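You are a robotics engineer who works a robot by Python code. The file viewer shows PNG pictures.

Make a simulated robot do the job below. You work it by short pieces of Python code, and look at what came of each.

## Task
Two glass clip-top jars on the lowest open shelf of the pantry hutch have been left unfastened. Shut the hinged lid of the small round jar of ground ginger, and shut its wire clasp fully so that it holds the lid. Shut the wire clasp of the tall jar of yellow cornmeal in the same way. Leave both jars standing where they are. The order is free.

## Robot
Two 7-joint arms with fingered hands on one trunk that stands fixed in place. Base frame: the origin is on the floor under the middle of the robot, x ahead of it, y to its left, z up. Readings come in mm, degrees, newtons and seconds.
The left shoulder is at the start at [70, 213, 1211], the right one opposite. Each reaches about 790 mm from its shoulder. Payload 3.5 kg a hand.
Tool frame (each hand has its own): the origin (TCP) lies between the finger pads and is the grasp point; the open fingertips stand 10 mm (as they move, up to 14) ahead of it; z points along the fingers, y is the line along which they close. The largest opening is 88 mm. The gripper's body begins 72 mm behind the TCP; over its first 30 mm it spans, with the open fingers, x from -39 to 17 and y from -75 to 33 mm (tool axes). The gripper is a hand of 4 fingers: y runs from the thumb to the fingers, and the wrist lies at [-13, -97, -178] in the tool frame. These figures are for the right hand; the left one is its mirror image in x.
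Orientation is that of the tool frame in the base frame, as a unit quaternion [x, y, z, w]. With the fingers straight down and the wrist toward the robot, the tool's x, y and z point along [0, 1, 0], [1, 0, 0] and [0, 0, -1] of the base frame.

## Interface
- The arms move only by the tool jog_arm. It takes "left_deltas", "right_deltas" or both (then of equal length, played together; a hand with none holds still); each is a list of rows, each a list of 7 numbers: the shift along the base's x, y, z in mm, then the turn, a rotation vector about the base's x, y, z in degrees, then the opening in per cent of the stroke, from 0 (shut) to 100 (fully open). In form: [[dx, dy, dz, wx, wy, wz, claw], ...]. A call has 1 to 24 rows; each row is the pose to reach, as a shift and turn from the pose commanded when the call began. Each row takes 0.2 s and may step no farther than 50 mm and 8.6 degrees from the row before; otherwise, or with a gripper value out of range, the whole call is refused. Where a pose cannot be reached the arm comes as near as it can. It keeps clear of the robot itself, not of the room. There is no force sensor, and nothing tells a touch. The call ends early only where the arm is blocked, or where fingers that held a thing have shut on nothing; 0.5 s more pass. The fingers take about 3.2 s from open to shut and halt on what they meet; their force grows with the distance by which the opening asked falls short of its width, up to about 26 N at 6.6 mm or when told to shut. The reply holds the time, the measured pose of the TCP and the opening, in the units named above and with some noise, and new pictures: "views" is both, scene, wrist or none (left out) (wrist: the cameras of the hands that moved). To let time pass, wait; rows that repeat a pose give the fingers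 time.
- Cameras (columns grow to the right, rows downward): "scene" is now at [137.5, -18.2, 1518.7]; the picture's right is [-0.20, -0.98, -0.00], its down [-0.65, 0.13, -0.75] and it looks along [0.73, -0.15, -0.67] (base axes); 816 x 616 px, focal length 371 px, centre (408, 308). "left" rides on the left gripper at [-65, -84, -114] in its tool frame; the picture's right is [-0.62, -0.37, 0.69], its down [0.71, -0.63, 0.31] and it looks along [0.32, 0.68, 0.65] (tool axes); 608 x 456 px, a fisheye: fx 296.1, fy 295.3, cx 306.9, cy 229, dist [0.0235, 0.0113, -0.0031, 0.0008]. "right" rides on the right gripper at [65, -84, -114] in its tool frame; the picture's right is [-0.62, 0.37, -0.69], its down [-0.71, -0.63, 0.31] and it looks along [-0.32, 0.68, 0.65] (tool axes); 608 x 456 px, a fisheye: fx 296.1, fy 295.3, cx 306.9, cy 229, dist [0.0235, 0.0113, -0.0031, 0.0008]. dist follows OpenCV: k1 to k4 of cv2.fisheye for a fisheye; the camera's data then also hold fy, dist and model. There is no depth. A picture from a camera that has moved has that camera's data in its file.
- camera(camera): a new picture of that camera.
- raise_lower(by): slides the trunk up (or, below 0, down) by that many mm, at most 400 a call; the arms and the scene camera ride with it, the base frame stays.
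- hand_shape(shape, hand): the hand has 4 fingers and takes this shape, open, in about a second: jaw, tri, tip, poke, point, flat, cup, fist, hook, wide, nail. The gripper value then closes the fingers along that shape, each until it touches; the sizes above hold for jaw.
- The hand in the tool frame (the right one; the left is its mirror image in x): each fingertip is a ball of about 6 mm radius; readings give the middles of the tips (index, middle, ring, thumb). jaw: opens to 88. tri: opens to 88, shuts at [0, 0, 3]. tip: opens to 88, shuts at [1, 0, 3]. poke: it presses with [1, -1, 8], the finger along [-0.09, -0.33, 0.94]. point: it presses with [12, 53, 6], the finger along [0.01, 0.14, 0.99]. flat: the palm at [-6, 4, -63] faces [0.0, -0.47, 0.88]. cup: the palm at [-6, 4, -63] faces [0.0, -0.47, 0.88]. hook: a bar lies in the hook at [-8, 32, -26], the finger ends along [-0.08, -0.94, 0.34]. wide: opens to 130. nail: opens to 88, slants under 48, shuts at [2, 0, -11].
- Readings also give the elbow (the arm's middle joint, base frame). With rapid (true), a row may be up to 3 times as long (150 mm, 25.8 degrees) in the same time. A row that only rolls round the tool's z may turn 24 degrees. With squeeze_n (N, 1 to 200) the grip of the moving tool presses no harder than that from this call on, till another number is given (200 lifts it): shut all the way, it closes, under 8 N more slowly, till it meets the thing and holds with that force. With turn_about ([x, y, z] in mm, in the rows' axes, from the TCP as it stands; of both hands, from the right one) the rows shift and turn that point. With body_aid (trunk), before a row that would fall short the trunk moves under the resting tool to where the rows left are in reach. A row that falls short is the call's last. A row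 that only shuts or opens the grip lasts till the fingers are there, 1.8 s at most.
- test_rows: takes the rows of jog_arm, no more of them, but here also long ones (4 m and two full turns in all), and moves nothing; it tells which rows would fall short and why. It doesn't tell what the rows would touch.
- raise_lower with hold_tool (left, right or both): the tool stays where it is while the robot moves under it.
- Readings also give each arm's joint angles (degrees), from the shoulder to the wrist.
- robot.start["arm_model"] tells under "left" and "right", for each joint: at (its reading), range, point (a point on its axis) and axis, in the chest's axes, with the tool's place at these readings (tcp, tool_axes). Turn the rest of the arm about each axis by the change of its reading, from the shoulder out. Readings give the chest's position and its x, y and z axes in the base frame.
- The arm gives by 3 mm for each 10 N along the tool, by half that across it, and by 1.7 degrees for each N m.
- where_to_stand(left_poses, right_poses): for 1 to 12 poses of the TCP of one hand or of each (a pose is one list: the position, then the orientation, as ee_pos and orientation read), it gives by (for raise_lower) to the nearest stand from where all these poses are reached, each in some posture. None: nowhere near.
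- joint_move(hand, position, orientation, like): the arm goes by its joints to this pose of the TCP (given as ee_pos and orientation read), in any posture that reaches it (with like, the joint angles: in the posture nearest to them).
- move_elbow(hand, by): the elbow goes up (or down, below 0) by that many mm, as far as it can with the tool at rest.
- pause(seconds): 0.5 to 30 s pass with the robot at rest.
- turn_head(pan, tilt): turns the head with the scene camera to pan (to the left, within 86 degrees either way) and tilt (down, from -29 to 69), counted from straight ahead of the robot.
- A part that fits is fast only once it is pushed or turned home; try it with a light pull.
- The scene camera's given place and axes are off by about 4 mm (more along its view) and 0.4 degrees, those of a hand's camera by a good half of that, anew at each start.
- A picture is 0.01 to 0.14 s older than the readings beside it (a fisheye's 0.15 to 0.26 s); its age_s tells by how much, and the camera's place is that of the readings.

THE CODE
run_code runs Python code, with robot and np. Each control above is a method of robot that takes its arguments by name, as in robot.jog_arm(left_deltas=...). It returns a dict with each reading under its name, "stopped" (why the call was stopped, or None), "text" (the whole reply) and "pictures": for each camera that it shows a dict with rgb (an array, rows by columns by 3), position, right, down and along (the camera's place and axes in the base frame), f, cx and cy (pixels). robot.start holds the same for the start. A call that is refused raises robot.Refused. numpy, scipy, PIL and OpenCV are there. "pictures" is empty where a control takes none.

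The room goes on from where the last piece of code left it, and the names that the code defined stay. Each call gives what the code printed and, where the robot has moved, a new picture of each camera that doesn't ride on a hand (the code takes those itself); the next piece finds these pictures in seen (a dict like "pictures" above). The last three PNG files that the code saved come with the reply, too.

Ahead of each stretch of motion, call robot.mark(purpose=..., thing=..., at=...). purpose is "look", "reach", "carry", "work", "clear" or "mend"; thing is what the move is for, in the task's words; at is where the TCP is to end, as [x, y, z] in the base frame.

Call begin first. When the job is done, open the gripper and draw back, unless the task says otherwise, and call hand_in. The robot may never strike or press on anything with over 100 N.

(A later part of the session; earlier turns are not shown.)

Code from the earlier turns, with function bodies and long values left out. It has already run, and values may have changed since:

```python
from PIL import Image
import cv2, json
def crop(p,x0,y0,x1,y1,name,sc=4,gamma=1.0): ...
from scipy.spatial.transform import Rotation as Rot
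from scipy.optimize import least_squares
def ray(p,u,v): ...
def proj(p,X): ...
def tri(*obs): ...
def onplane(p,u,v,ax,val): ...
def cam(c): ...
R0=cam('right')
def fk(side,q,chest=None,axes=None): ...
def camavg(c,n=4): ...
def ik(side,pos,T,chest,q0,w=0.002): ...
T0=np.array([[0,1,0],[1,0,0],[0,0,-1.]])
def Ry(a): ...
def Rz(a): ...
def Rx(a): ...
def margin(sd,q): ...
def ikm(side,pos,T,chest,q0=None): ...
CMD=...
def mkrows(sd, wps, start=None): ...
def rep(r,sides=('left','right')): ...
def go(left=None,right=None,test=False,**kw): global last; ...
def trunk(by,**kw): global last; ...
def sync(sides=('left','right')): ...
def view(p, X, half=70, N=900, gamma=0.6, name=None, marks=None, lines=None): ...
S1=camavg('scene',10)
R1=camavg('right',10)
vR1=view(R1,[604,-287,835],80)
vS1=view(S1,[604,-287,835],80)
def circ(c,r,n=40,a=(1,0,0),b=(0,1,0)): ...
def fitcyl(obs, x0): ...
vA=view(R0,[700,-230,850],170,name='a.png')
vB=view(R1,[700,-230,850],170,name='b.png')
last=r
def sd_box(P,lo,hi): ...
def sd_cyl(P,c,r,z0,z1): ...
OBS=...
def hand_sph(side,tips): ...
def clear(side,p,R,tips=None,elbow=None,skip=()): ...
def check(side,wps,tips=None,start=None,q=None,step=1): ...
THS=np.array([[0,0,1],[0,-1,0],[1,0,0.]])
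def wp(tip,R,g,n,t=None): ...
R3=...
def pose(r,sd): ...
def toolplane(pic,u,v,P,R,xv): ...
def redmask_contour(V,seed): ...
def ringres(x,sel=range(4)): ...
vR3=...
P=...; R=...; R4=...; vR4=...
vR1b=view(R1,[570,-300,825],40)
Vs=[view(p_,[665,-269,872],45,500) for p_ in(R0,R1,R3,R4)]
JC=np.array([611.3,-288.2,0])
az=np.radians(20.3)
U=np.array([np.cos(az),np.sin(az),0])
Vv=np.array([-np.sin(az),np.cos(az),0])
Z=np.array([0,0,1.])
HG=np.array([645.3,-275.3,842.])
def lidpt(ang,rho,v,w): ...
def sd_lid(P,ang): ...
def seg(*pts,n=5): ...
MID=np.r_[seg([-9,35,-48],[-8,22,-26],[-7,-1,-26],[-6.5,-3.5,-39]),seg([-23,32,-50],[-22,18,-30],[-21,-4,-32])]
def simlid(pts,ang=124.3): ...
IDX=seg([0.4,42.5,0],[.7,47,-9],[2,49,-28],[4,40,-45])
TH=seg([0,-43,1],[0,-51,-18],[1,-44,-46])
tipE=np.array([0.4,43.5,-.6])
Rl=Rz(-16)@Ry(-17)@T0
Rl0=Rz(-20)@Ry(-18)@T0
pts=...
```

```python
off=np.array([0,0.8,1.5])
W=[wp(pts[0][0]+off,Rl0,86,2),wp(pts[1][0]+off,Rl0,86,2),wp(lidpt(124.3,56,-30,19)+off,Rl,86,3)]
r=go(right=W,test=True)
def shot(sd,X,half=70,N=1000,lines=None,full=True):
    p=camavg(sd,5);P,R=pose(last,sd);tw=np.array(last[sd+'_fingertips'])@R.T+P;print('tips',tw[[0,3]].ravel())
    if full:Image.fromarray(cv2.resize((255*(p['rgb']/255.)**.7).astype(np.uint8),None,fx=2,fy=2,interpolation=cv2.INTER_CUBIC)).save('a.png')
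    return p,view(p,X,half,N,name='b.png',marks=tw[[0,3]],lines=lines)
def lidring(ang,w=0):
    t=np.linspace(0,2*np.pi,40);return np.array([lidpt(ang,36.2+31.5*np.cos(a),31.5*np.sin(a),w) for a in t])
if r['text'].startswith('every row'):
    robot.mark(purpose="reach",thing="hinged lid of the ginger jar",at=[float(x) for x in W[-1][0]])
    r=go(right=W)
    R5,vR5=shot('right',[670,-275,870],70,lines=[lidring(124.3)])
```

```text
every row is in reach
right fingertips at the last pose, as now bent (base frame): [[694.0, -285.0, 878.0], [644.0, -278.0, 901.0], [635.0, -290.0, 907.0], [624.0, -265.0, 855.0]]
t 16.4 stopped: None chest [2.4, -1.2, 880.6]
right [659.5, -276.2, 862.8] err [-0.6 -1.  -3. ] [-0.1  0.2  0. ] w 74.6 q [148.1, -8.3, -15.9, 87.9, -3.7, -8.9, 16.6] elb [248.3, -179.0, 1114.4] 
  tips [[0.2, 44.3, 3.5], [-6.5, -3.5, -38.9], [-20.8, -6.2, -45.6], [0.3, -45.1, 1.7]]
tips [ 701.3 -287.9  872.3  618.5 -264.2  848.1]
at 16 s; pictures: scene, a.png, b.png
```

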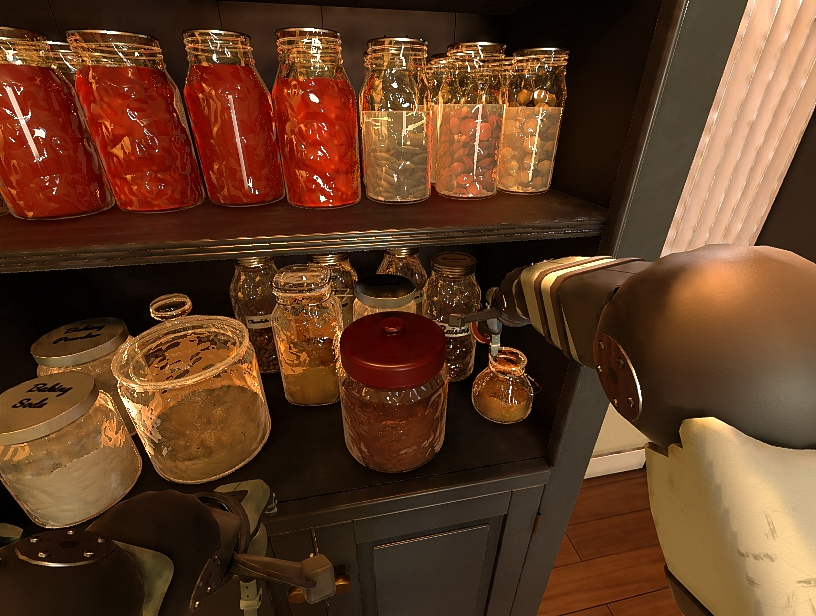

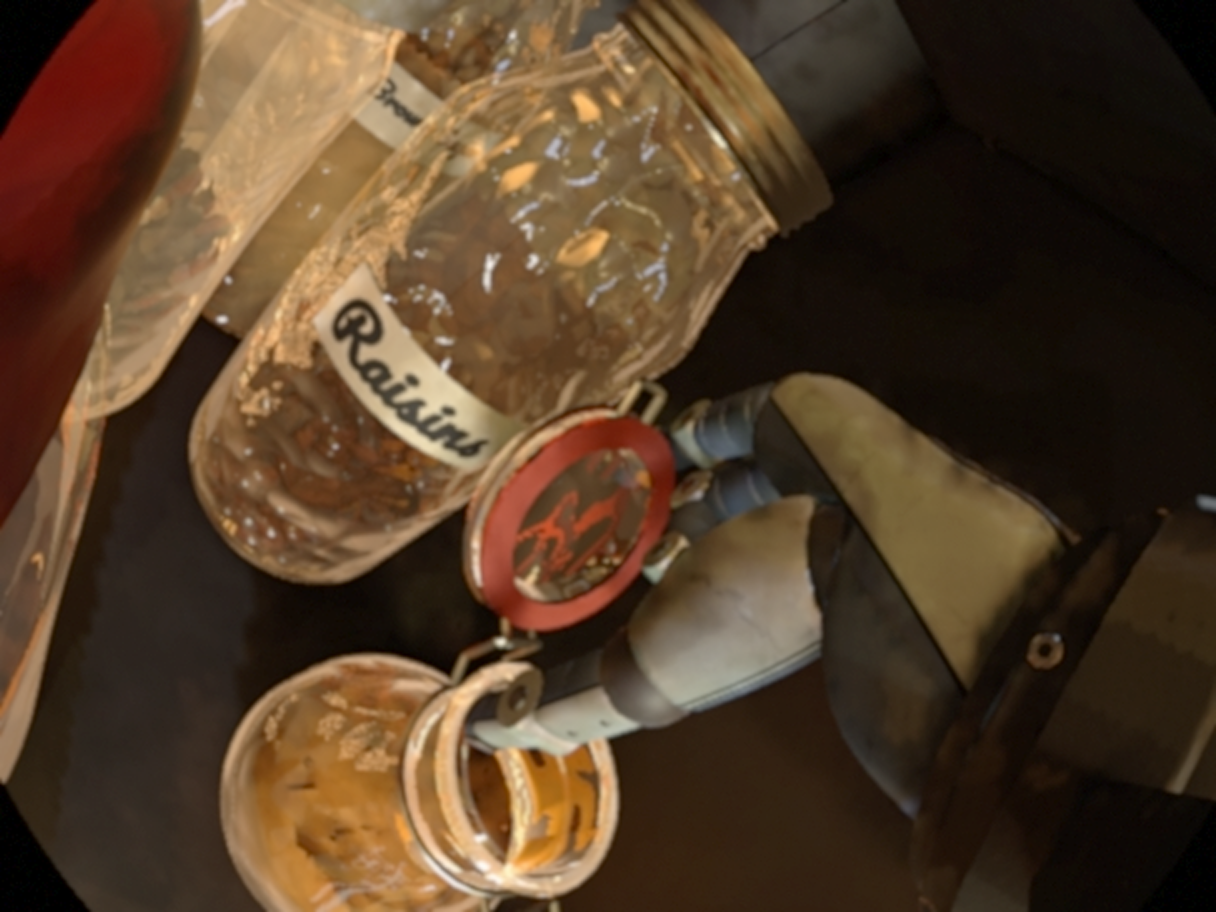

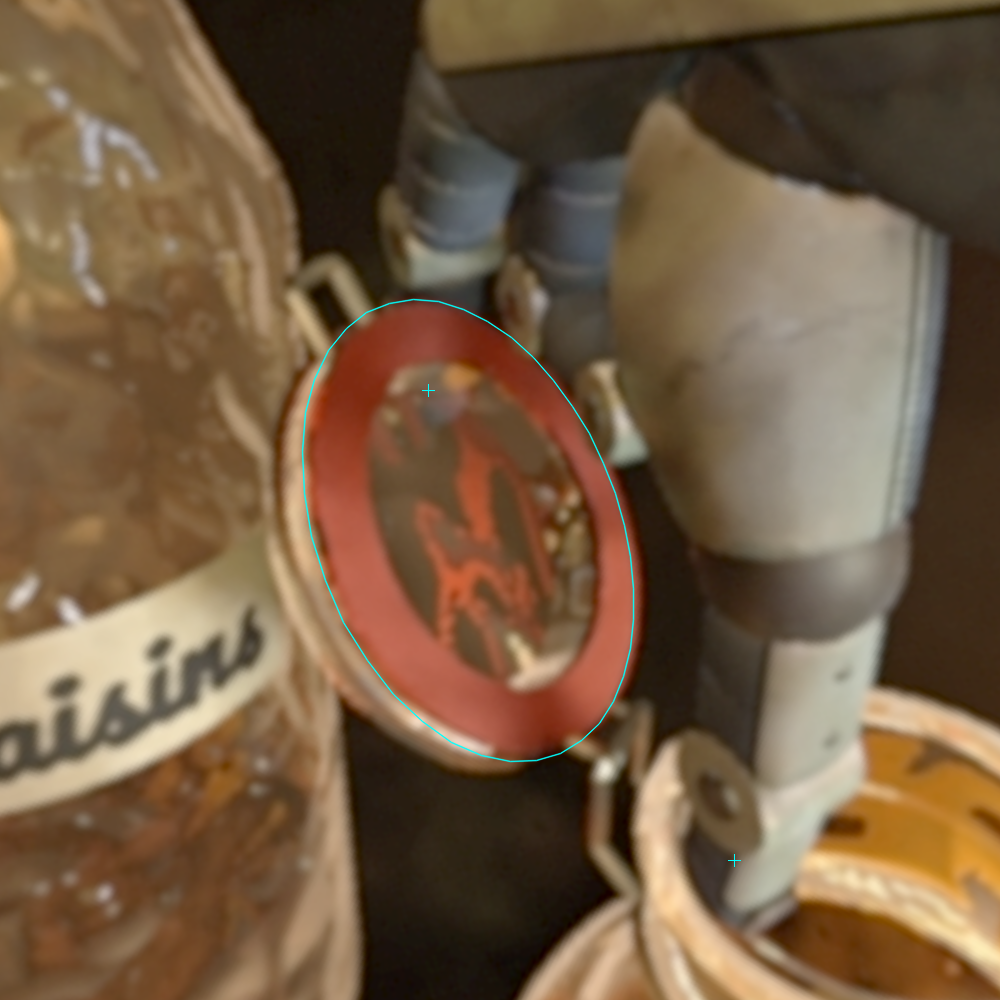

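```python
tipE=np.array([0.2,44.3,3.5]);IDX=seg([0.2,44,5],[.7,46.5,-8],[2,47,-27],[4,40,-45]);TH=seg([0,-45,4],[0,-47,-20],[1,-44,-46])
arc=[(124.3,54,-24,21.5),(118,54,-22,20),(111,54,-20,19),(104,54,-18,18),(97,54,-16,17),(90,55,-14,17),(82,55,-12,17),(74,56,-10,17),(66,56,-8,17),(58,56,-6,17)]
pts=[(lidpt(*a),Rl) for a in arc]
simlid(pts[::2])
off=np.array([0.4,1,2.6])
W=[wp(p_+off,Rl,86,2 if i==0 else 1) for i,(p_,_) in enumerate(pts)]
robot.mark(purpose="work",thing="hinged lid of the ginger jar",at=[float(x) for x in wp(lidpt(2,46,5,18),Rl,86,1)[0]])
r=go(right=W)
R6,vR6=shot('right',[625,-282,865],70,lines=[circ(JC+[0,0,838],31.6)])
```

```text
[ 698.8 -281.1  874.5] lid 124.3 idx 1.3 6 mid 6.7 th 19 thz 840 rais 5.1 {'red': (12, 11), 'upper': (21, 20), 'stile': (36, 19), 'wall': (53, 8)}
[ 692.9 -281.1  880. ] lid 118.8 idx 0.0 2 mid 8.8 th 24 thz 845 rais 8.9 {'red': (18, 11), 'upper': (19, 20), 'stile': (35, 0), 'wall': (53, 8)}
[ 687.  -281.2  885.6] lid 110.8 idx 0.2 2 mid 7.6 th 29 thz 851 rais 12.9 {'upper': (18, 20), 'red': (24, 11), 'stile': (34, 0), 'wall': (53, 8)}
[ 679.9 -281.7  889.6] lid 102.8 idx 0.0 3 mid 6.1 th 34 thz 855 rais 18.4 {'upper': (16, 19), 'red': (28, 11), 'stile': (33, 0), 'wall': (52, 8)}
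[ 672.8 -282.2  893.5] lid 95.3 idx 0.3 2 mid 5.3 th 39 thz 859 rais 24.1 {'upper': (15, 19), 'stile': (30, 1), 'red': (33, 11), 'wall': (52, 8)}
[ 665.5 -282.8  896.2] lid 88.3 idx 0.3 2 mid 5.8 th 43 thz 862 rais 30.3 {'upper': (17, 19), 'stile': (28, 1), 'red': (37, 11), 'wall': (51, 8)}
[ 658.1 -283.4  898.8] lid 81.3 idx 0.1 0 mid 6.7 th 46 thz 864 rais 36.7 {'upper': (17, 0), 'stile': (25, 2), 'red': (42, 11), 'wall': (50, 8)}
[ 649.7 -284.3  899.5] lid 72.8 idx 0.1 0 mid 4.2 th 48 thz 865 rais 44.2 {'upper': (20, 0), 'stile': (21, 2), 'red': (45, 11), 'wall': (49, 8)}
[ 641.3 -285.3  900.1] lid 64.8 idx 0.1 0 mid 4.5 th 49 thz 865 rais 51.9 {'stile': (18, 2), 'upper': (25, 0), 'wall': (49, 8), 'red': (49, 11)}
t 19.1 stopped: None chest [2.2, -1.1, 880.5]
right [592.7, -273.9, 889.8] err [ 1.  -0.4 -1.7] [-0.1  0.  -0.1] w 74.0 q [161.8, -10.7, -15.8, 104.2, -5.4, -6.4, 14.7] elb [186.8, -162.6, 1148.2] 
  tips [[-1.0, 42.3, 3.7], [-7.2, -2.8, -40.2], [-20.8, -6.2, -45.6], [-0.2, -44.4, 2.0]]
tips [ 632.3 -286.3  898.6  552.4 -262.6  874.9]
at 19 s; pictures: scene, a.png, b.png
```

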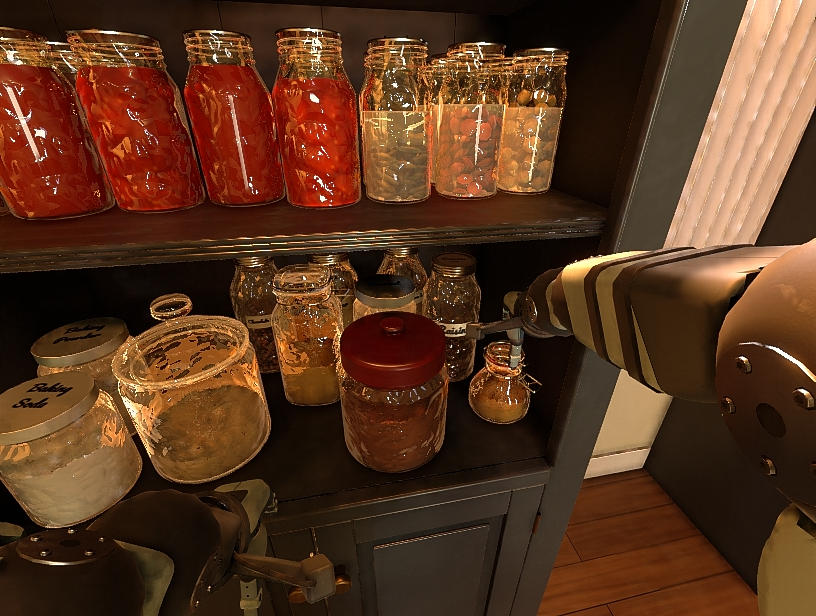

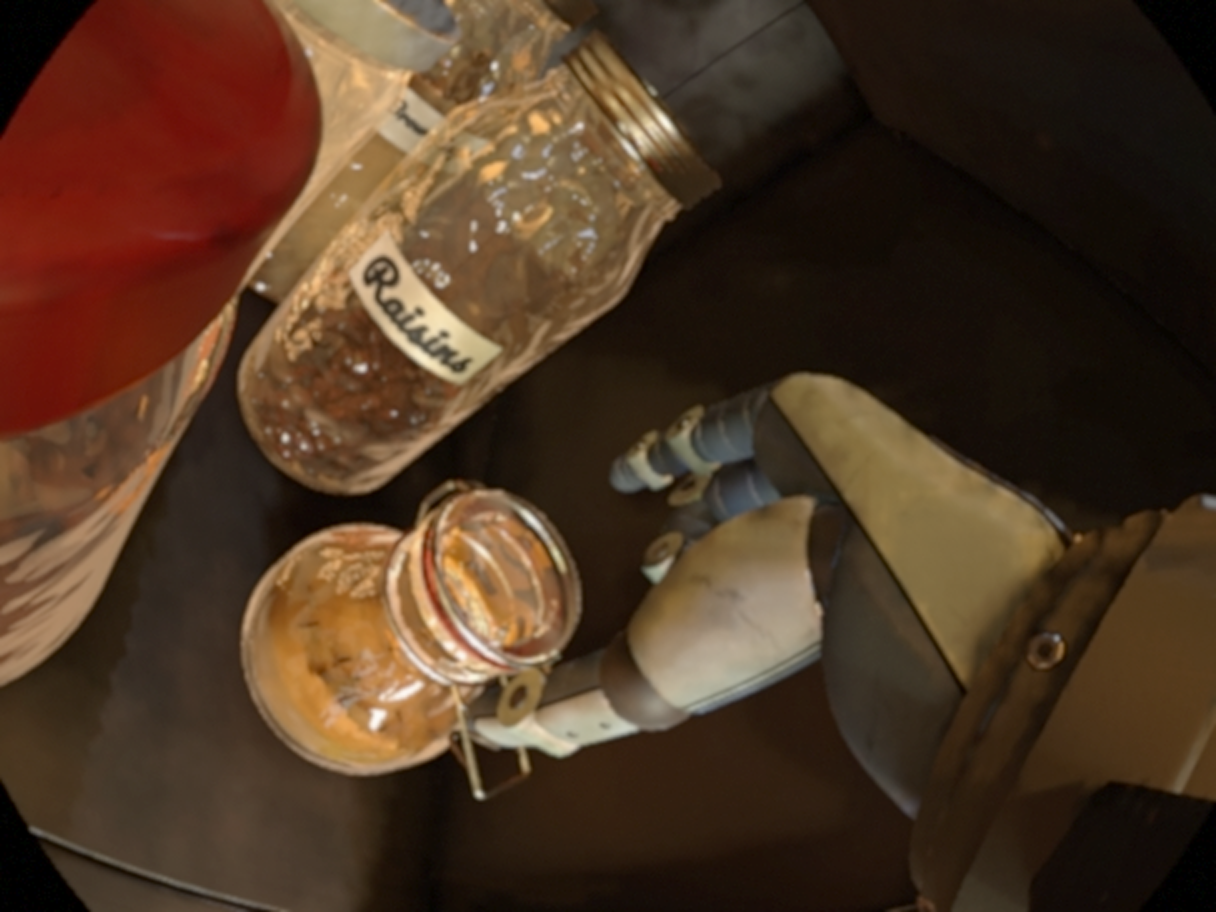

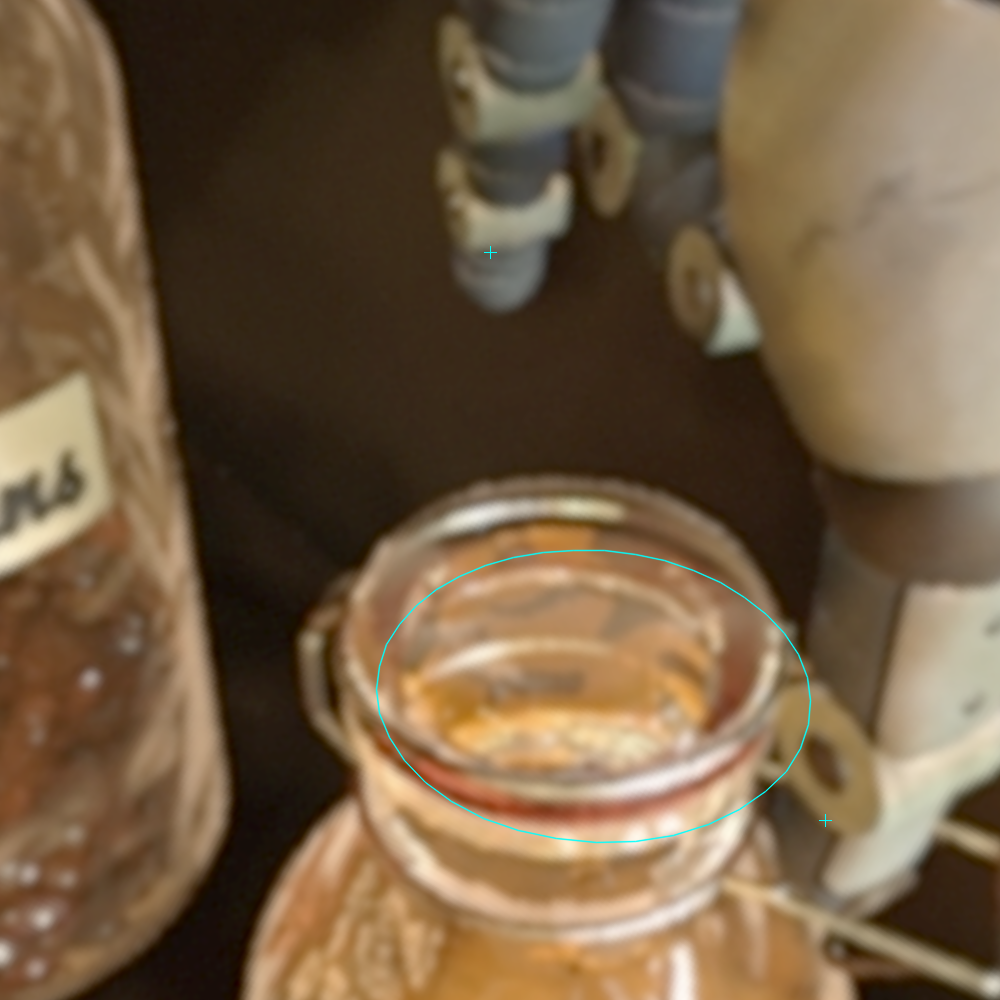

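```python
S6=camavg('scene',8);R6=camavg('right',10)
vR6=view(R6,[600,-287,815],75,1100,name='a.png');vS6=view(S6,[604,-287,815],75,1100,name='b.png');vS1e=view(S1,[604,-287,815],75,1100,name='c.png')
```

```text
at 19 s; pictures: a.png, b.png, c.png
```

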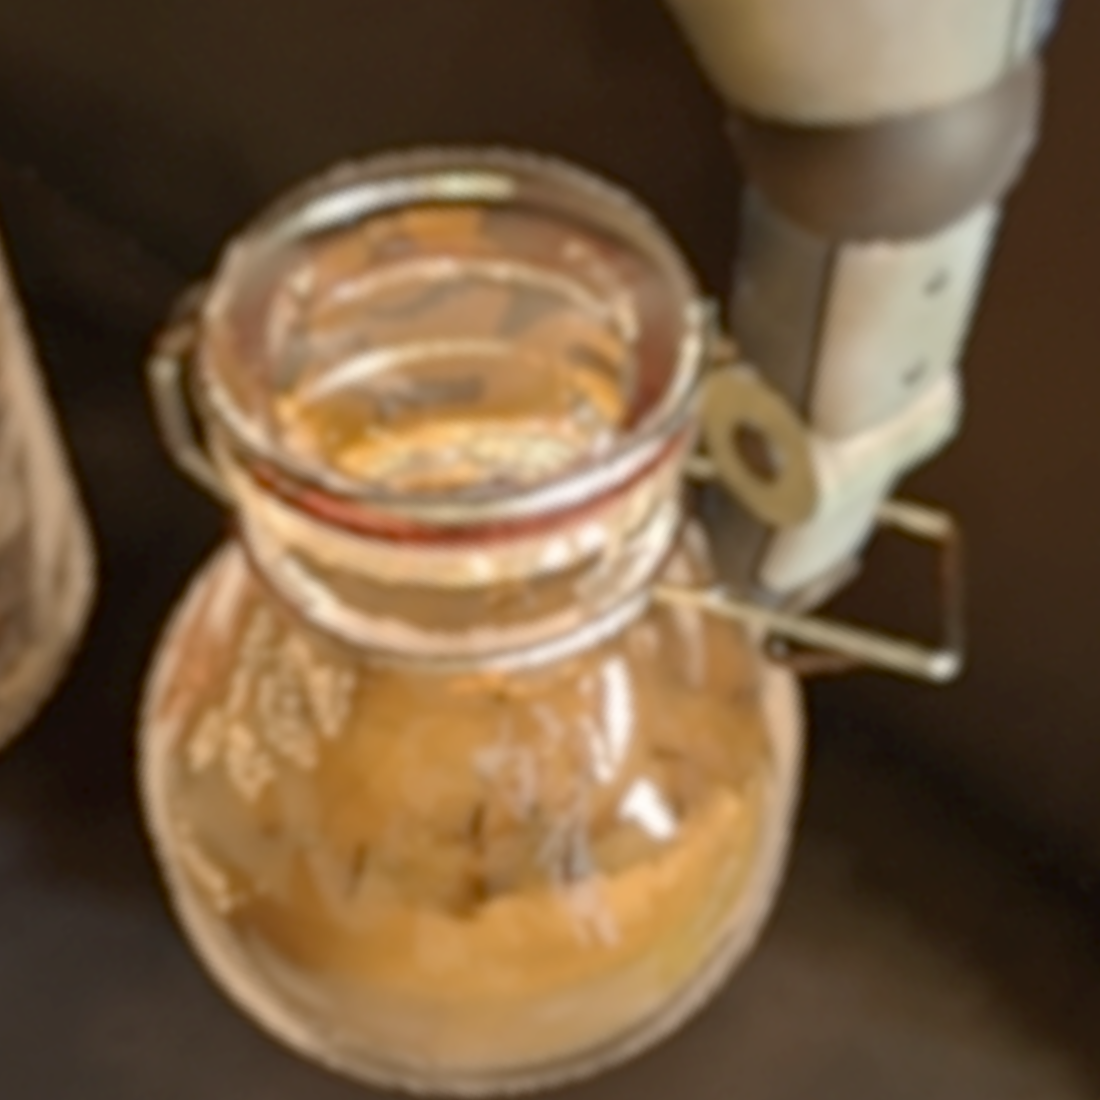

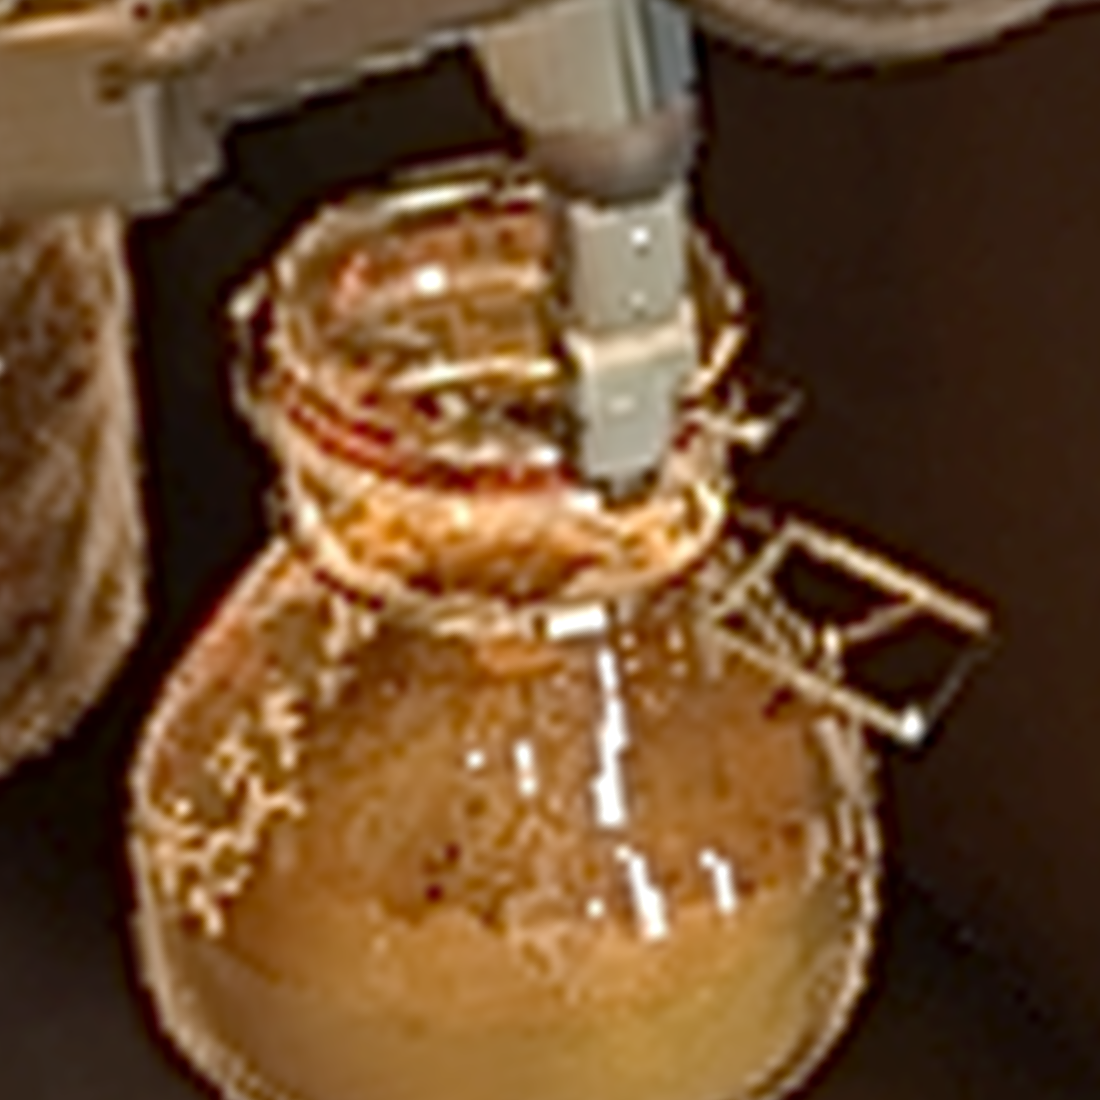

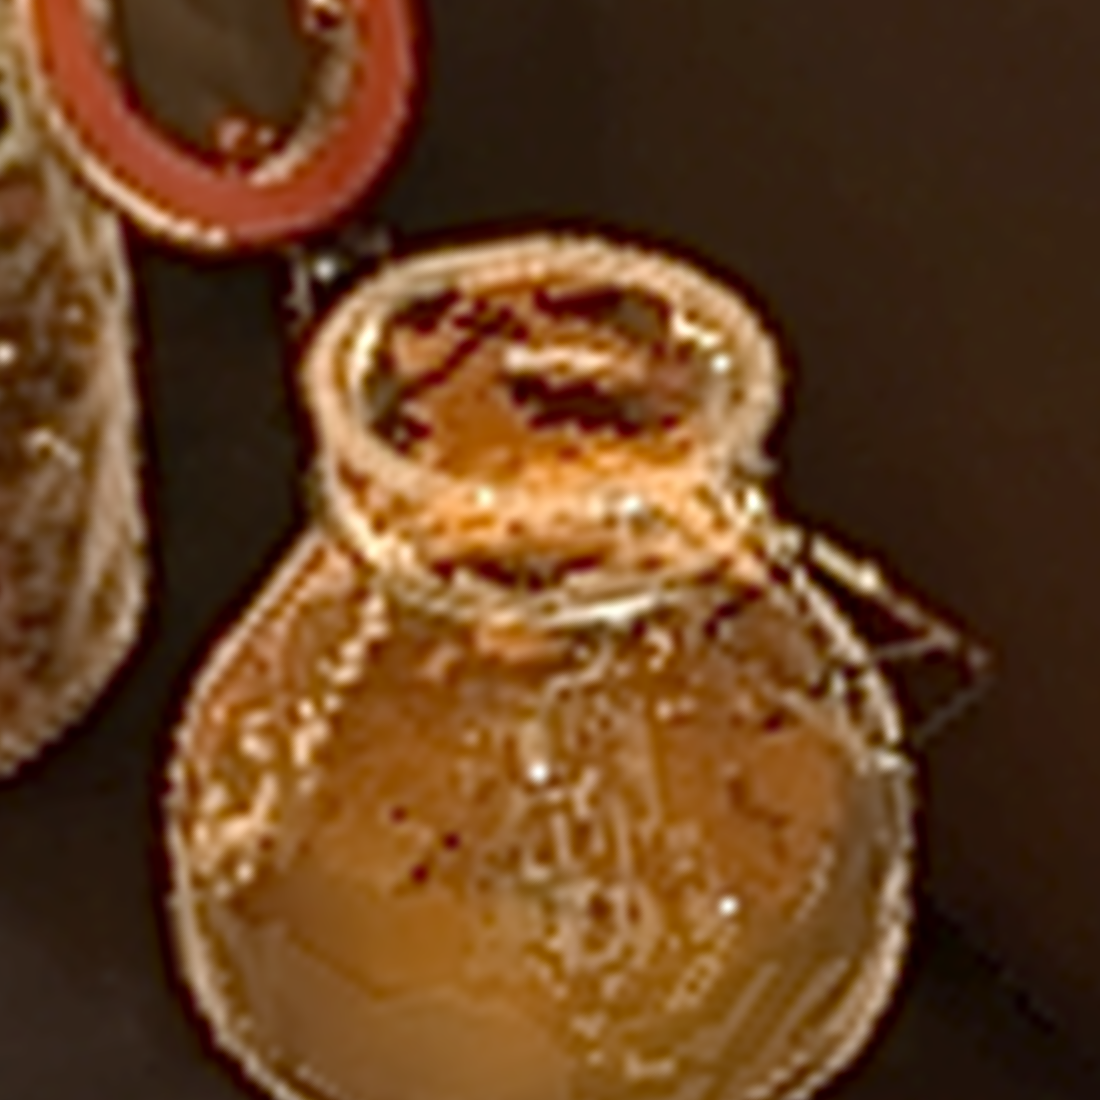

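```python
for n,u,v,z in[('eR',948,520,815.5),('eL',945,668,815.5),('hL',655,592,819),('neck ring near',470,662,819),('hingeL',160,370,842)]: print(n,onplane(vR6,u,v,2,z))
print('eR',tri((vR6,948,520),(vS6,988,628)),'eL',tri((vR6,945,668),(vS6,912,735)))
for n,u,v,z in[('eR',988,628,817.3),('eL',912,735,817.3),('hR',790,528,819),('hL',715,618,819),('tongueR',795,400,849),('tongueL',757,435,849)]: print('S',n,onplane(vS6,u,v,2,z))
print('S before eR',onplane(vS1e,987,660,2,817.3))
def fitcirc(V,uv,z):
    P=np.array([onplane(V,u,v,2,z)[:2] for u,v in uv]);f=least_squares(lambda x:np.linalg.norm(P-x[:2],axis=1)-x[2],[*P.mean(0),30]);return f.x,np.abs(f.fun).max()
for z in(846,848,850):print('lid wire',z,fitcirc(vR6,[(205,360),(245,450),(330,497),(450,515),(580,485),(665,420),(700,330),(470,185),(340,205),(235,265)],z))
print('neck wire',fitcirc(vR6,[(232,505),(260,575),(330,635),(420,660),(520,655),(600,628),(660,572),(685,510)],819))
print('neck wire before',fitcirc(vR4,[(378,730),(405,780),(470,820),(550,833),(620,822),(690,788)],819))
print('body',fitcyl([(vR6,138,760),(vR6,805,740),(vS6,130,850),(vS6,880,850)],[609,-283,53]),'before',fitcyl([(vR4,281,950),(vR4,814,950),(vS1e,165,850),(vS1e,915,850)],[609,-283,53]))
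```

```text
eR [ 563.2 -328.2  815.5]
eL [ 549.  -306.   815.5]
hL [ 582.5 -288.2  819. ]
neck ring near [ 592.  -263.7  819. ]
hingeL [ 640.3 -258.   842. ]
eR (array([ 565.3, -333.2,  809.7]), [0.3, 0.3]) eL (array([ 550.9, -310.9,  809.6]), [0.2, 0.2])
S eR [ 557.1 -326.9  817.3]
S eL [ 543.2 -305.6  817.3]
S hR [ 587.3 -315.   819. ]
S hL [ 575.3 -295.6  819. ]
S tongueR [ 576.6 -307.9  849. ]
S tongueL [ 572.4 -299.5  849. ]
S before eR [ 551.4 -322.9  817.3]
lid wire 846 (array([ 615.3, -285. ,   31.4]), np.float64(0.8807647458145773))
lid wire 848 (array([ 613.5, -283.4,   30.9]), np.float64(0.8670988848294137))
lid wire 850 (array([ 611.7, -281.7,   30.4]), np.float64(0.8534330235827774))
neck wire (array([ 614.7, -285. ,   31.1]), np.float64(0.46005946469432146))
neck wire before (array([ 614.2, -291.8,   30.8]), np.float64(0.2617517277103154))
body (array([ 618.4, -288.1,   54.4]), array([-0.5,  0. ,  0.5, -0. ])) before (array([ 616.7, -293.1,   54.4]), array([-0.7, -0. ,  0.7,  0. ]))
at 19 s; pictures: none, as the robot has not moved
```

```python
JC=np.array([611.8,-282,0]);az=np.radians(30);U=np.array([np.cos(az),np.sin(az),0]);Vv=np.array([-np.sin(az),np.cos(az),0])
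def jp(r_,v,z): return JC-r_*U+v*Vv+z*Z
def jc(P): 
    P=np.array(P)-JC;return np.stack([-(P@U),P@Vv,P[...,2]],-1)
def sd_ginger(P):
    zs=np.arange(740,854,2.);rs=np.interp(zs,[740,750,770,785,797,808,820,853],[38,47,53,51,45,38,31,32])
    rr=np.hypot(P[...,0]-JC[0],P[...,1]-JC[1])
    return np.min(np.hypot(np.maximum(rr[...,None]-rs,0),P[...,2][...,None]-zs),-1)
OBS['ginger']=sd_ginger
tipE=np.array([0,41,1.]);tipsE=[tipE,[0,-42,1],[2,48,-28],[-7,-1,-26],[-8,22,-26],[4,41,-46]]
q0=np.array(last['right_joint angles']);c=np.array(last['chest position'])
for yaw,pit,rol in[(-12,10,0),(-12,10,-10),(-12,8,-20),(-8,15,-5),(-15,15,-10),(-5,10,-10)]:
    Rc=Rz(yaw)@Ry(pit)@Rx(rol)@THS
    for tip in(jp(68,25,804),jp(67,0,806),jp(38,0,856)):
        p=tip-Rc@tipE;q1,e=ik('right',p,Rc,c,q0,0.01)
        print((yaw,pit,rol),q1.round(),round(e,1),clear('right',p,Rc,tipsE,fk('right',q1,c)[2][3]))
```

```text
(-12, 10, 0) [133. -23.  17. 116.  77.  10. 159.] 0.0 {'stile': (18, 17), 'ginger': (21, 15), 'red': (33, 11), 'shelf': (35, 8)}
(-12, 10, 0) [133. -23.  11. 114.  71.  12. 157.] 0.0 {'stile': (10, 8), 'ginger': (13, 16), 'red': (31, 11), 'shelf': (37, 8)}
(-12, 10, 0) [140. -23.  11. 108.  66.   7. 145.] 0.0 {'ginger': (0, 15), 'red': (10, 11), 'stile': (35, 8), 'wall': (53, 17)}
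(-12, 10, -10) [128. -23.  16. 115.  84.  13. 156.] 2.6 {'stile': (18, 17), 'ginger': (21, 15), 'shelf': (27, 3), 'red': (31, 11)}
(-12, 10, -10) [127. -23.  10. 113.  80.  16. 155.] 0.0 {'stile': (5, 8), 'ginger': (8, 16), 'shelf': (26, 2), 'red': (28, 11)}
(-12, 10, -10) [135. -23.  11. 109.  74.  12. 143.] 0.0 {'red': (-1, 11), 'ginger': (0, 15), 'stile': (31, 8), 'wall': (53, 17)}
(-12, 8, -20) [126. -23.  13. 117.  84.  18. 152.] 21.4 {'shelf': (11, 3), 'stile': (19, 17), 'ginger': (21, 15), 'red': (34, 11)}
(-12, 8, -20) [122. -23.   7. 113.  84.  20. 153.] 11.0 {'stile': (0, 8), 'ginger': (4, 16), 'shelf': (8, 2), 'red': (29, 11)}
(-12, 8, -20) [128. -23.  10. 108.  84.  18. 143.] 0.0 {'red': (0, 11), 'ginger': (0, 15), 'stile': (27, 8), 'shelf': (52, 2)}
(-8, 15, -5) [135. -23.  16. 121.  73.  14. 153.] 0.0 {'stile': (17, 20), 'ginger': (21, 15), 'red': (36, 16), 'shelf': (38, 14)}
(-8, 15, -5) [135. -23.   9. 119.  67.  17. 151.] 0.0 {'stile': (3, 8), 'ginger': (15, 16), 'red': (36, 11), 'wall': (37, 17)}
(-8, 15, -5) [143. -23.  10. 113.  61.  11. 139.] 0.0 {'ginger': (0, 15), 'red': (13, 11), 'stile': (28, 8), 'wall': (51, 17)}
(-15, 15, -10) [130. -23.  17. 113.  80.   8. 149.] 0.0 {'red': (17, 11), 'stile': (20, 17), 'ginger': (21, 15), 'shelf': (36, 14)}
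(-15, 15, -10) [130. -23.  11. 112.  75.  10. 147.] 0.0 {'ginger': (6, 16), 'stile': (8, 8), 'red': (14, 11), 'shelf': (36, 2)}
(-15, 15, -10) [137. -23.  11. 106.  71.   6. 135.] 0.0 {'red': (-11, 11), 'ginger': (0, 15), 'stile': (33, 8), 'wall': (54, 15)}
(-5, 10, -10) [128. -23.  14. 122.  84.  22. 162.] 0.7 {'stile': (15, 20), 'ginger': (21, 15), 'shelf': (30, 4), 'red': (38, 16)}
(-5, 10, -10) [128. -23.   8. 120.  78.  25. 160.] 0.0 {'stile': (-3, 8), 'ginger': (15, 16), 'shelf': (29, 3), 'wall': (35, 17)}
(-5, 10, -10) [137. -23.   9. 116.  70.  21. 146.] 0.0 {'ginger': (0, 15), 'red': (20, 11), 'stile': (24, 8), 'wall': (50, 17)}
at 19 s; pictures: none, as the robot has not moved
```

```python
def clasp_pts(ang,r0=33.5,z0=821,L=32.5,hw=12.3):
    a=np.radians(ang);f=lambda l,t,v:jp(r0+l*np.cos(a)-t*np.sin(a),v,z0+l*np.sin(a)+t*np.cos(a))
    return [np.array([f(0,0,hw),f(L,0,hw),f(L,0,-hw),f(0,0,-hw)]),np.array([f(L-9,0,hw),f(10,-11,hw),f(10,-11,-hw),f(L-9,0,-hw)])]
CW=np.concatenate([seg(*c,n=12) for c in clasp_pts(-8)])
OBS['clasp']=lambda P:np.linalg.norm(P[:,None]-CW,axis=-1).min(1)-1
Rc=Rz(-10)@Ry(12)@THS
def slerp(Ra,Rb,t): return Rot.from_rotvec(Rot.from_matrix(Rb@Ra.T).as_rotvec()*t).as_matrix()@Ra
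print(np.degrees(Rot.from_matrix(Rc@Rl.T).magnitude()))
Ra=CMD['right']['R']
W=[wp([590,-281,893],slerp(Ra,Rc,.3),84,4),wp([552,-283,865],slerp(Ra,Rc,.62),82,4),wp(jp(70,30,830),slerp(Ra,Rc,.87),80,3),wp(jp(69,27,806),Rc,80,3)]
q=check('right',W,tipsE);r=go(right=W,test=True)
```

```text
101.39265265678814
0 [ 584.3 -269.   887.8] q [163. -11. -14. 109.  -3.  -0.  22.] 0.0 {'stile': (21, 2), 'ginger': (36, 16), 'wall': (49, 8), 'upper': (50, 0)}
1 [ 576.9 -264.6  884.1] q [164. -13. -12. 114.   0.   6.  30.] 0.0 {'stile': (24, 4), 'ginger': (40, 15), 'red': (49, 11), 'wall': (50, 8)}
2 [ 569.6 -260.1  880.3] q [165. -14. -10. 118.   4.  11.  40.] 0.0 {'stile': (23, 4), 'ginger': (37, 15), 'red': (48, 11), 'wall': (51, 8)}
3 [ 562.2 -255.7  876.6] q [166. -16.  -8. 122.   8.  16.  51.] 0.0 {'stile': (20, 6), 'ginger': (34, 15), 'red': (48, 11), 'wall': (54, 8)}
4 [ 556.6 -253.3  870.3] q [165. -19.  -6. 125.  13.  21.  64.] 0.0 {'stile': (18, 6), 'ginger': (28, 15), 'red': (47, 11), 'wall': (55, 8)}
5 [ 551.  -251.   864.1] q [163. -23.  -4. 128.  19.  24.  78.] 0.0 {'stile': (15, 8), 'ginger': (22, 15), 'red': (46, 11), 'clasp': (52, 15)}
6 [ 545.4 -248.6  857.8] q [161. -23.   2. 130.  30.  25.  93.] 0.0 {'stile': (11, 8), 'ginger': (21, 15), 'red': (44, 16), 'clasp': (46, 15)}
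7 [ 539.8 -246.2  851.6] q [158. -23.   7. 131.  42.  25. 108.] 0.0 {'stile': (14, 8), 'ginger': (24, 15), 'red': (40, 16), 'clasp': (41, 15)}
8 [ 538.7 -247.6  842.6] q [154. -23.  11. 130.  52.  23. 122.] 0.0 {'stile': (16, 8), 'ginger': (26, 15), 'clasp': (32, 15), 'red': (38, 16)}
9 [ 537.7 -249.   833.6] q [149. -23.  14. 128.  60.  20. 135.] 0.0 {'stile': (18, 8), 'clasp': (22, 15), 'ginger': (32, 15), 'red': (37, 16)}
10 [ 536.6 -250.4  824.6] q [144. -23.  16. 126.  67.  17. 145.] 0.0 {'clasp': (15, 15), 'stile': (16, 17), 'ginger': (37, 15), 'red': (37, 16)}
11 [ 539.3 -251.1  818.5] q [141. -23.  16. 124.  69.  15. 150.] 0.0 {'clasp': (10, 15), 'stile': (16, 17), 'ginger': (32, 15), 'red': (35, 16)}
12 [ 542.  -251.8  812.3] q [139. -23.  17. 121.  71.  13. 154.] 0.0 {'clasp': (8, 15), 'stile': (16, 17), 'ginger': (28, 15), 'red': (34, 16)}
13 [ 544.7 -252.6  806.2] q [136. -23.  17. 119.  73.  11. 157.] 0.0 {'clasp': (10, 15), 'stile': (17, 17), 'ginger': (23, 15), 'red': (34, 16)}
every row is in reach
right fingertips at the last pose, as now bent (base frame): [[539.0, -296.0, 804.0], [505.0, -243.0, 807.0], [497.0, -238.0, 794.0], [554.0, -210.0, 805.0]]
at 19 s; pictures: scene
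```

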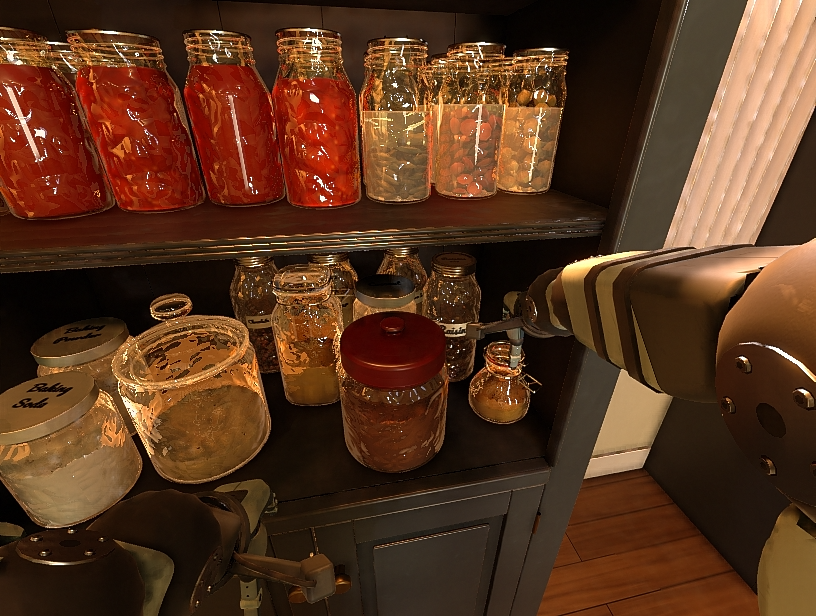

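```python
robot.mark(purpose="reach",thing="wire clasp of the ginger jar",at=[float(x) for x in wp(jp(66,0,806),Rc,80,1)[0]])
r=go(right=W)
R7,vR7=shot('right',jp(35,0,825),55,lines=clasp_pts(-8)+[circ(JC+[0,0,821.5],30.3)])
v=view(R7,jp(35,0,825),55,1000,name='c.png')
```

```text
t 22.4 stopped: None chest [2.4, -0.7, 880.4]
right [543.7, -252.7, 804.6] err [-1.  -0.1 -1.6] [ 0.3  0.3 -0.1] w 70.1 q [134.6, -17.2, 21.8, 119.1, 80.7, 13.1, 156.8] elb [289.9, -113.4, 1058.3] 
  tips [[0.1, 40.8, 2.0], [-6.6, -3.0, -38.8], [-20.8, -6.2, -45.6], [-0.1, -42.5, 1.6]]
tips [ 538.5 -293.2  804.1  552.7 -211.1  804.3]
at 22 s; pictures: scene, a.png, b.png, c.png
```

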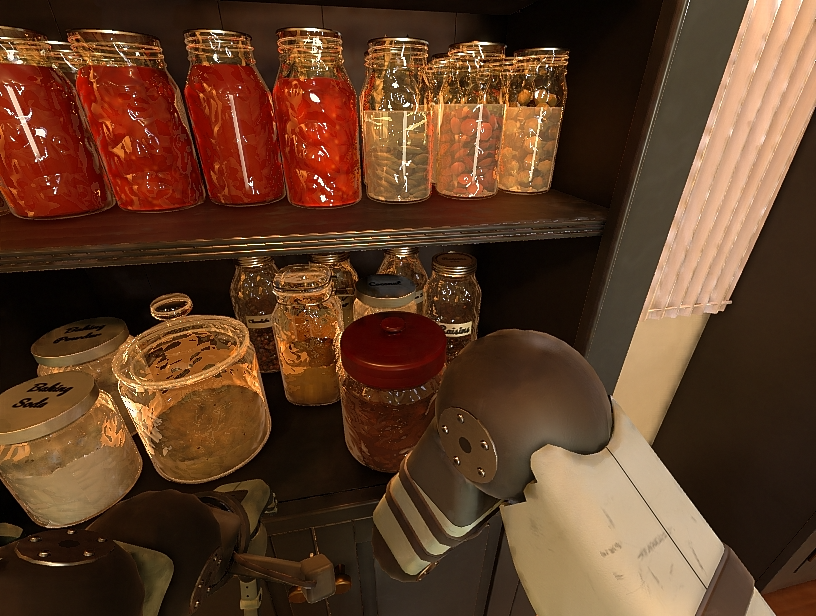

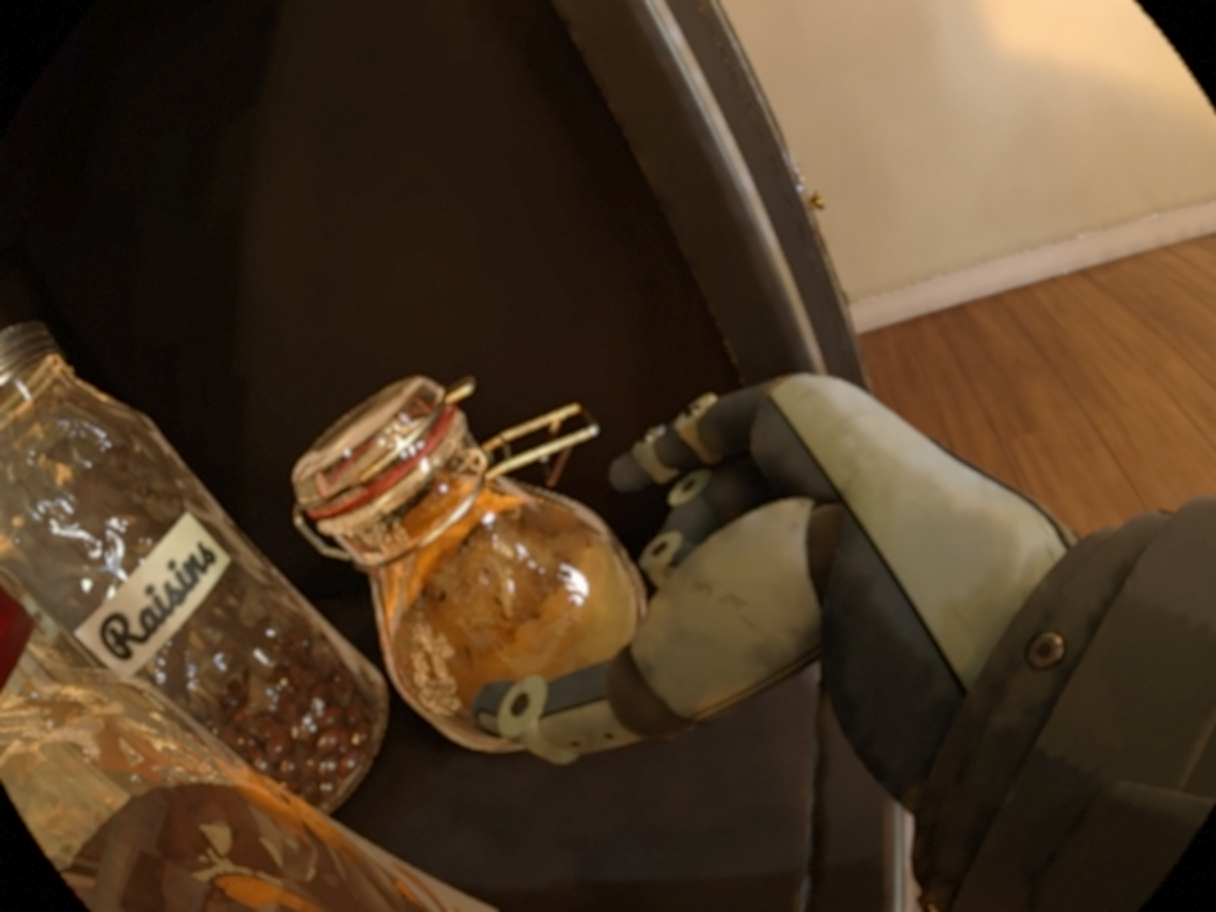

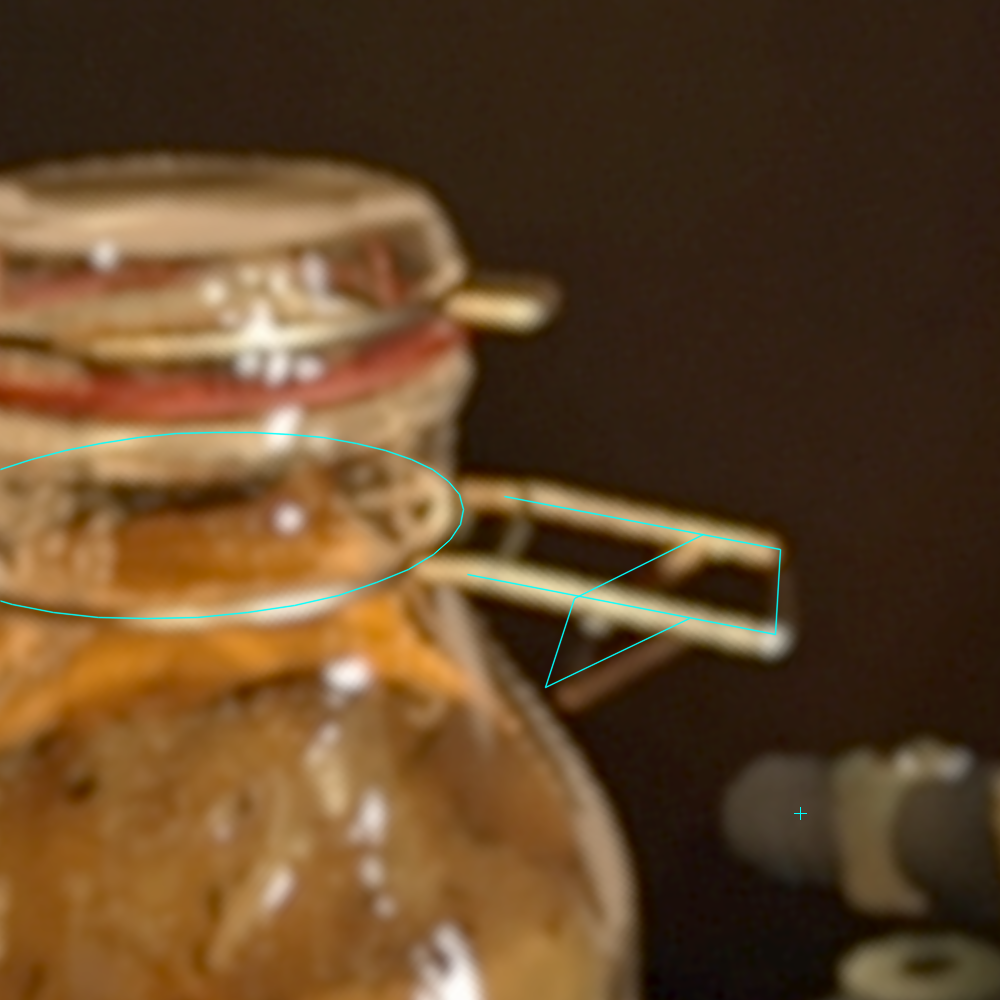

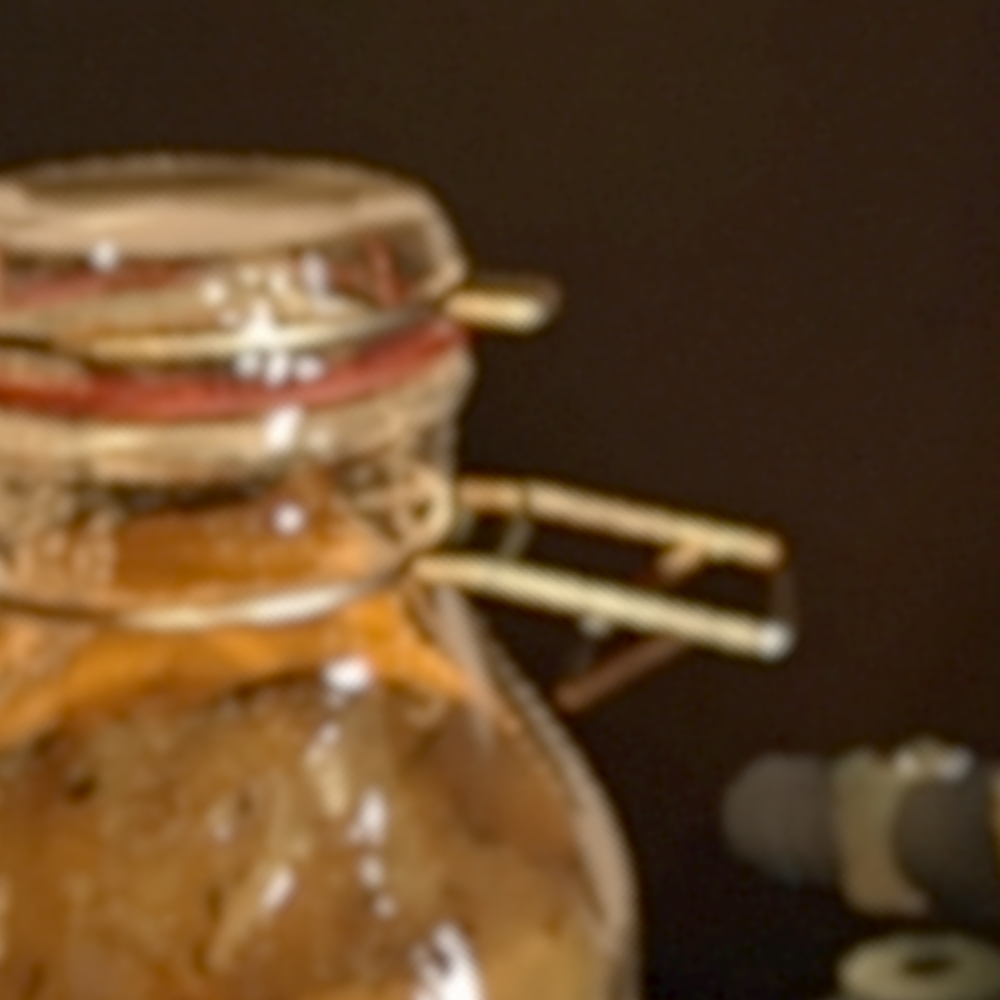

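```python
def onv(V,u,v,vv):
    o,d=ray(V,u,v);t=(vv-(o-JC)@Vv)/(d@Vv);return jc(o+d*t)
for n,u,v,vv in[('pivot R',527,497,-12.3),('pivot L',492,574,12.3),('end R',778,552,-12.3),('end L',776,640,12.3),('lever L',568,700,12.3),('lever R',597,622,-12.3),('branch R',705,540,-12.3),('tongue L',530,315,5),('tongue R',552,288,-5),('lid top edge',430,195,0),('lid edge',468,265,0),('rim edge',474,370,0),('lid wire',462,298,0),('ball',782,815,27)]:
    print(n,onv(vR7,u,v,vv))
print('eR',jc(tri((vR6,948,520),(vR7,778,552))[0]),'eL',jc(tri((vR6,945,668),(vR7,776,640))[0]))
P,R=pose(last,'right')
for n,u,v,xv in[('idx tip',627,474,0),('idx DIP',658,456,.5),('idx PIP',702,430,2)]:
    print(n,toolplane(R7,u/2-.25,v/2-.25,P,R,xv))
```

```text
pivot R [ 36.2 -12.3 821.1]
pivot L [ 36.2  12.3 821.2]
end R [ 65.5 -12.3 816.1]
end L [ 65.8  12.3 815.9]
lever L [ 44.4  12.3 807.3]
lever R [ 44.7 -12.3 805.8]
branch R [ 57.  -12.3 817. ]
tongue L [ 39.    5.  847.2]
tongue R [ 39.9  -5.  847.8]
lid top edge [ 27.6  -0.  858.4]
lid edge [ 31.6  -0.  851.1]
rim edge [ 32.2  -0.  839.7]
lid wire [ 30.9  -0.  847.5]
ball [ 67.3  27.  803.8]
eR [ 65.4 -17.  814.2] eL [ 66.1  10.3 815.1]
idx tip [ 0.  39.5  3.4]
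idx DIP [ 0.5 41.7 -9. ]
idx PIP [  2.   43.2 -26.4]
at 22 s; pictures: none, as the robot has not moved
```

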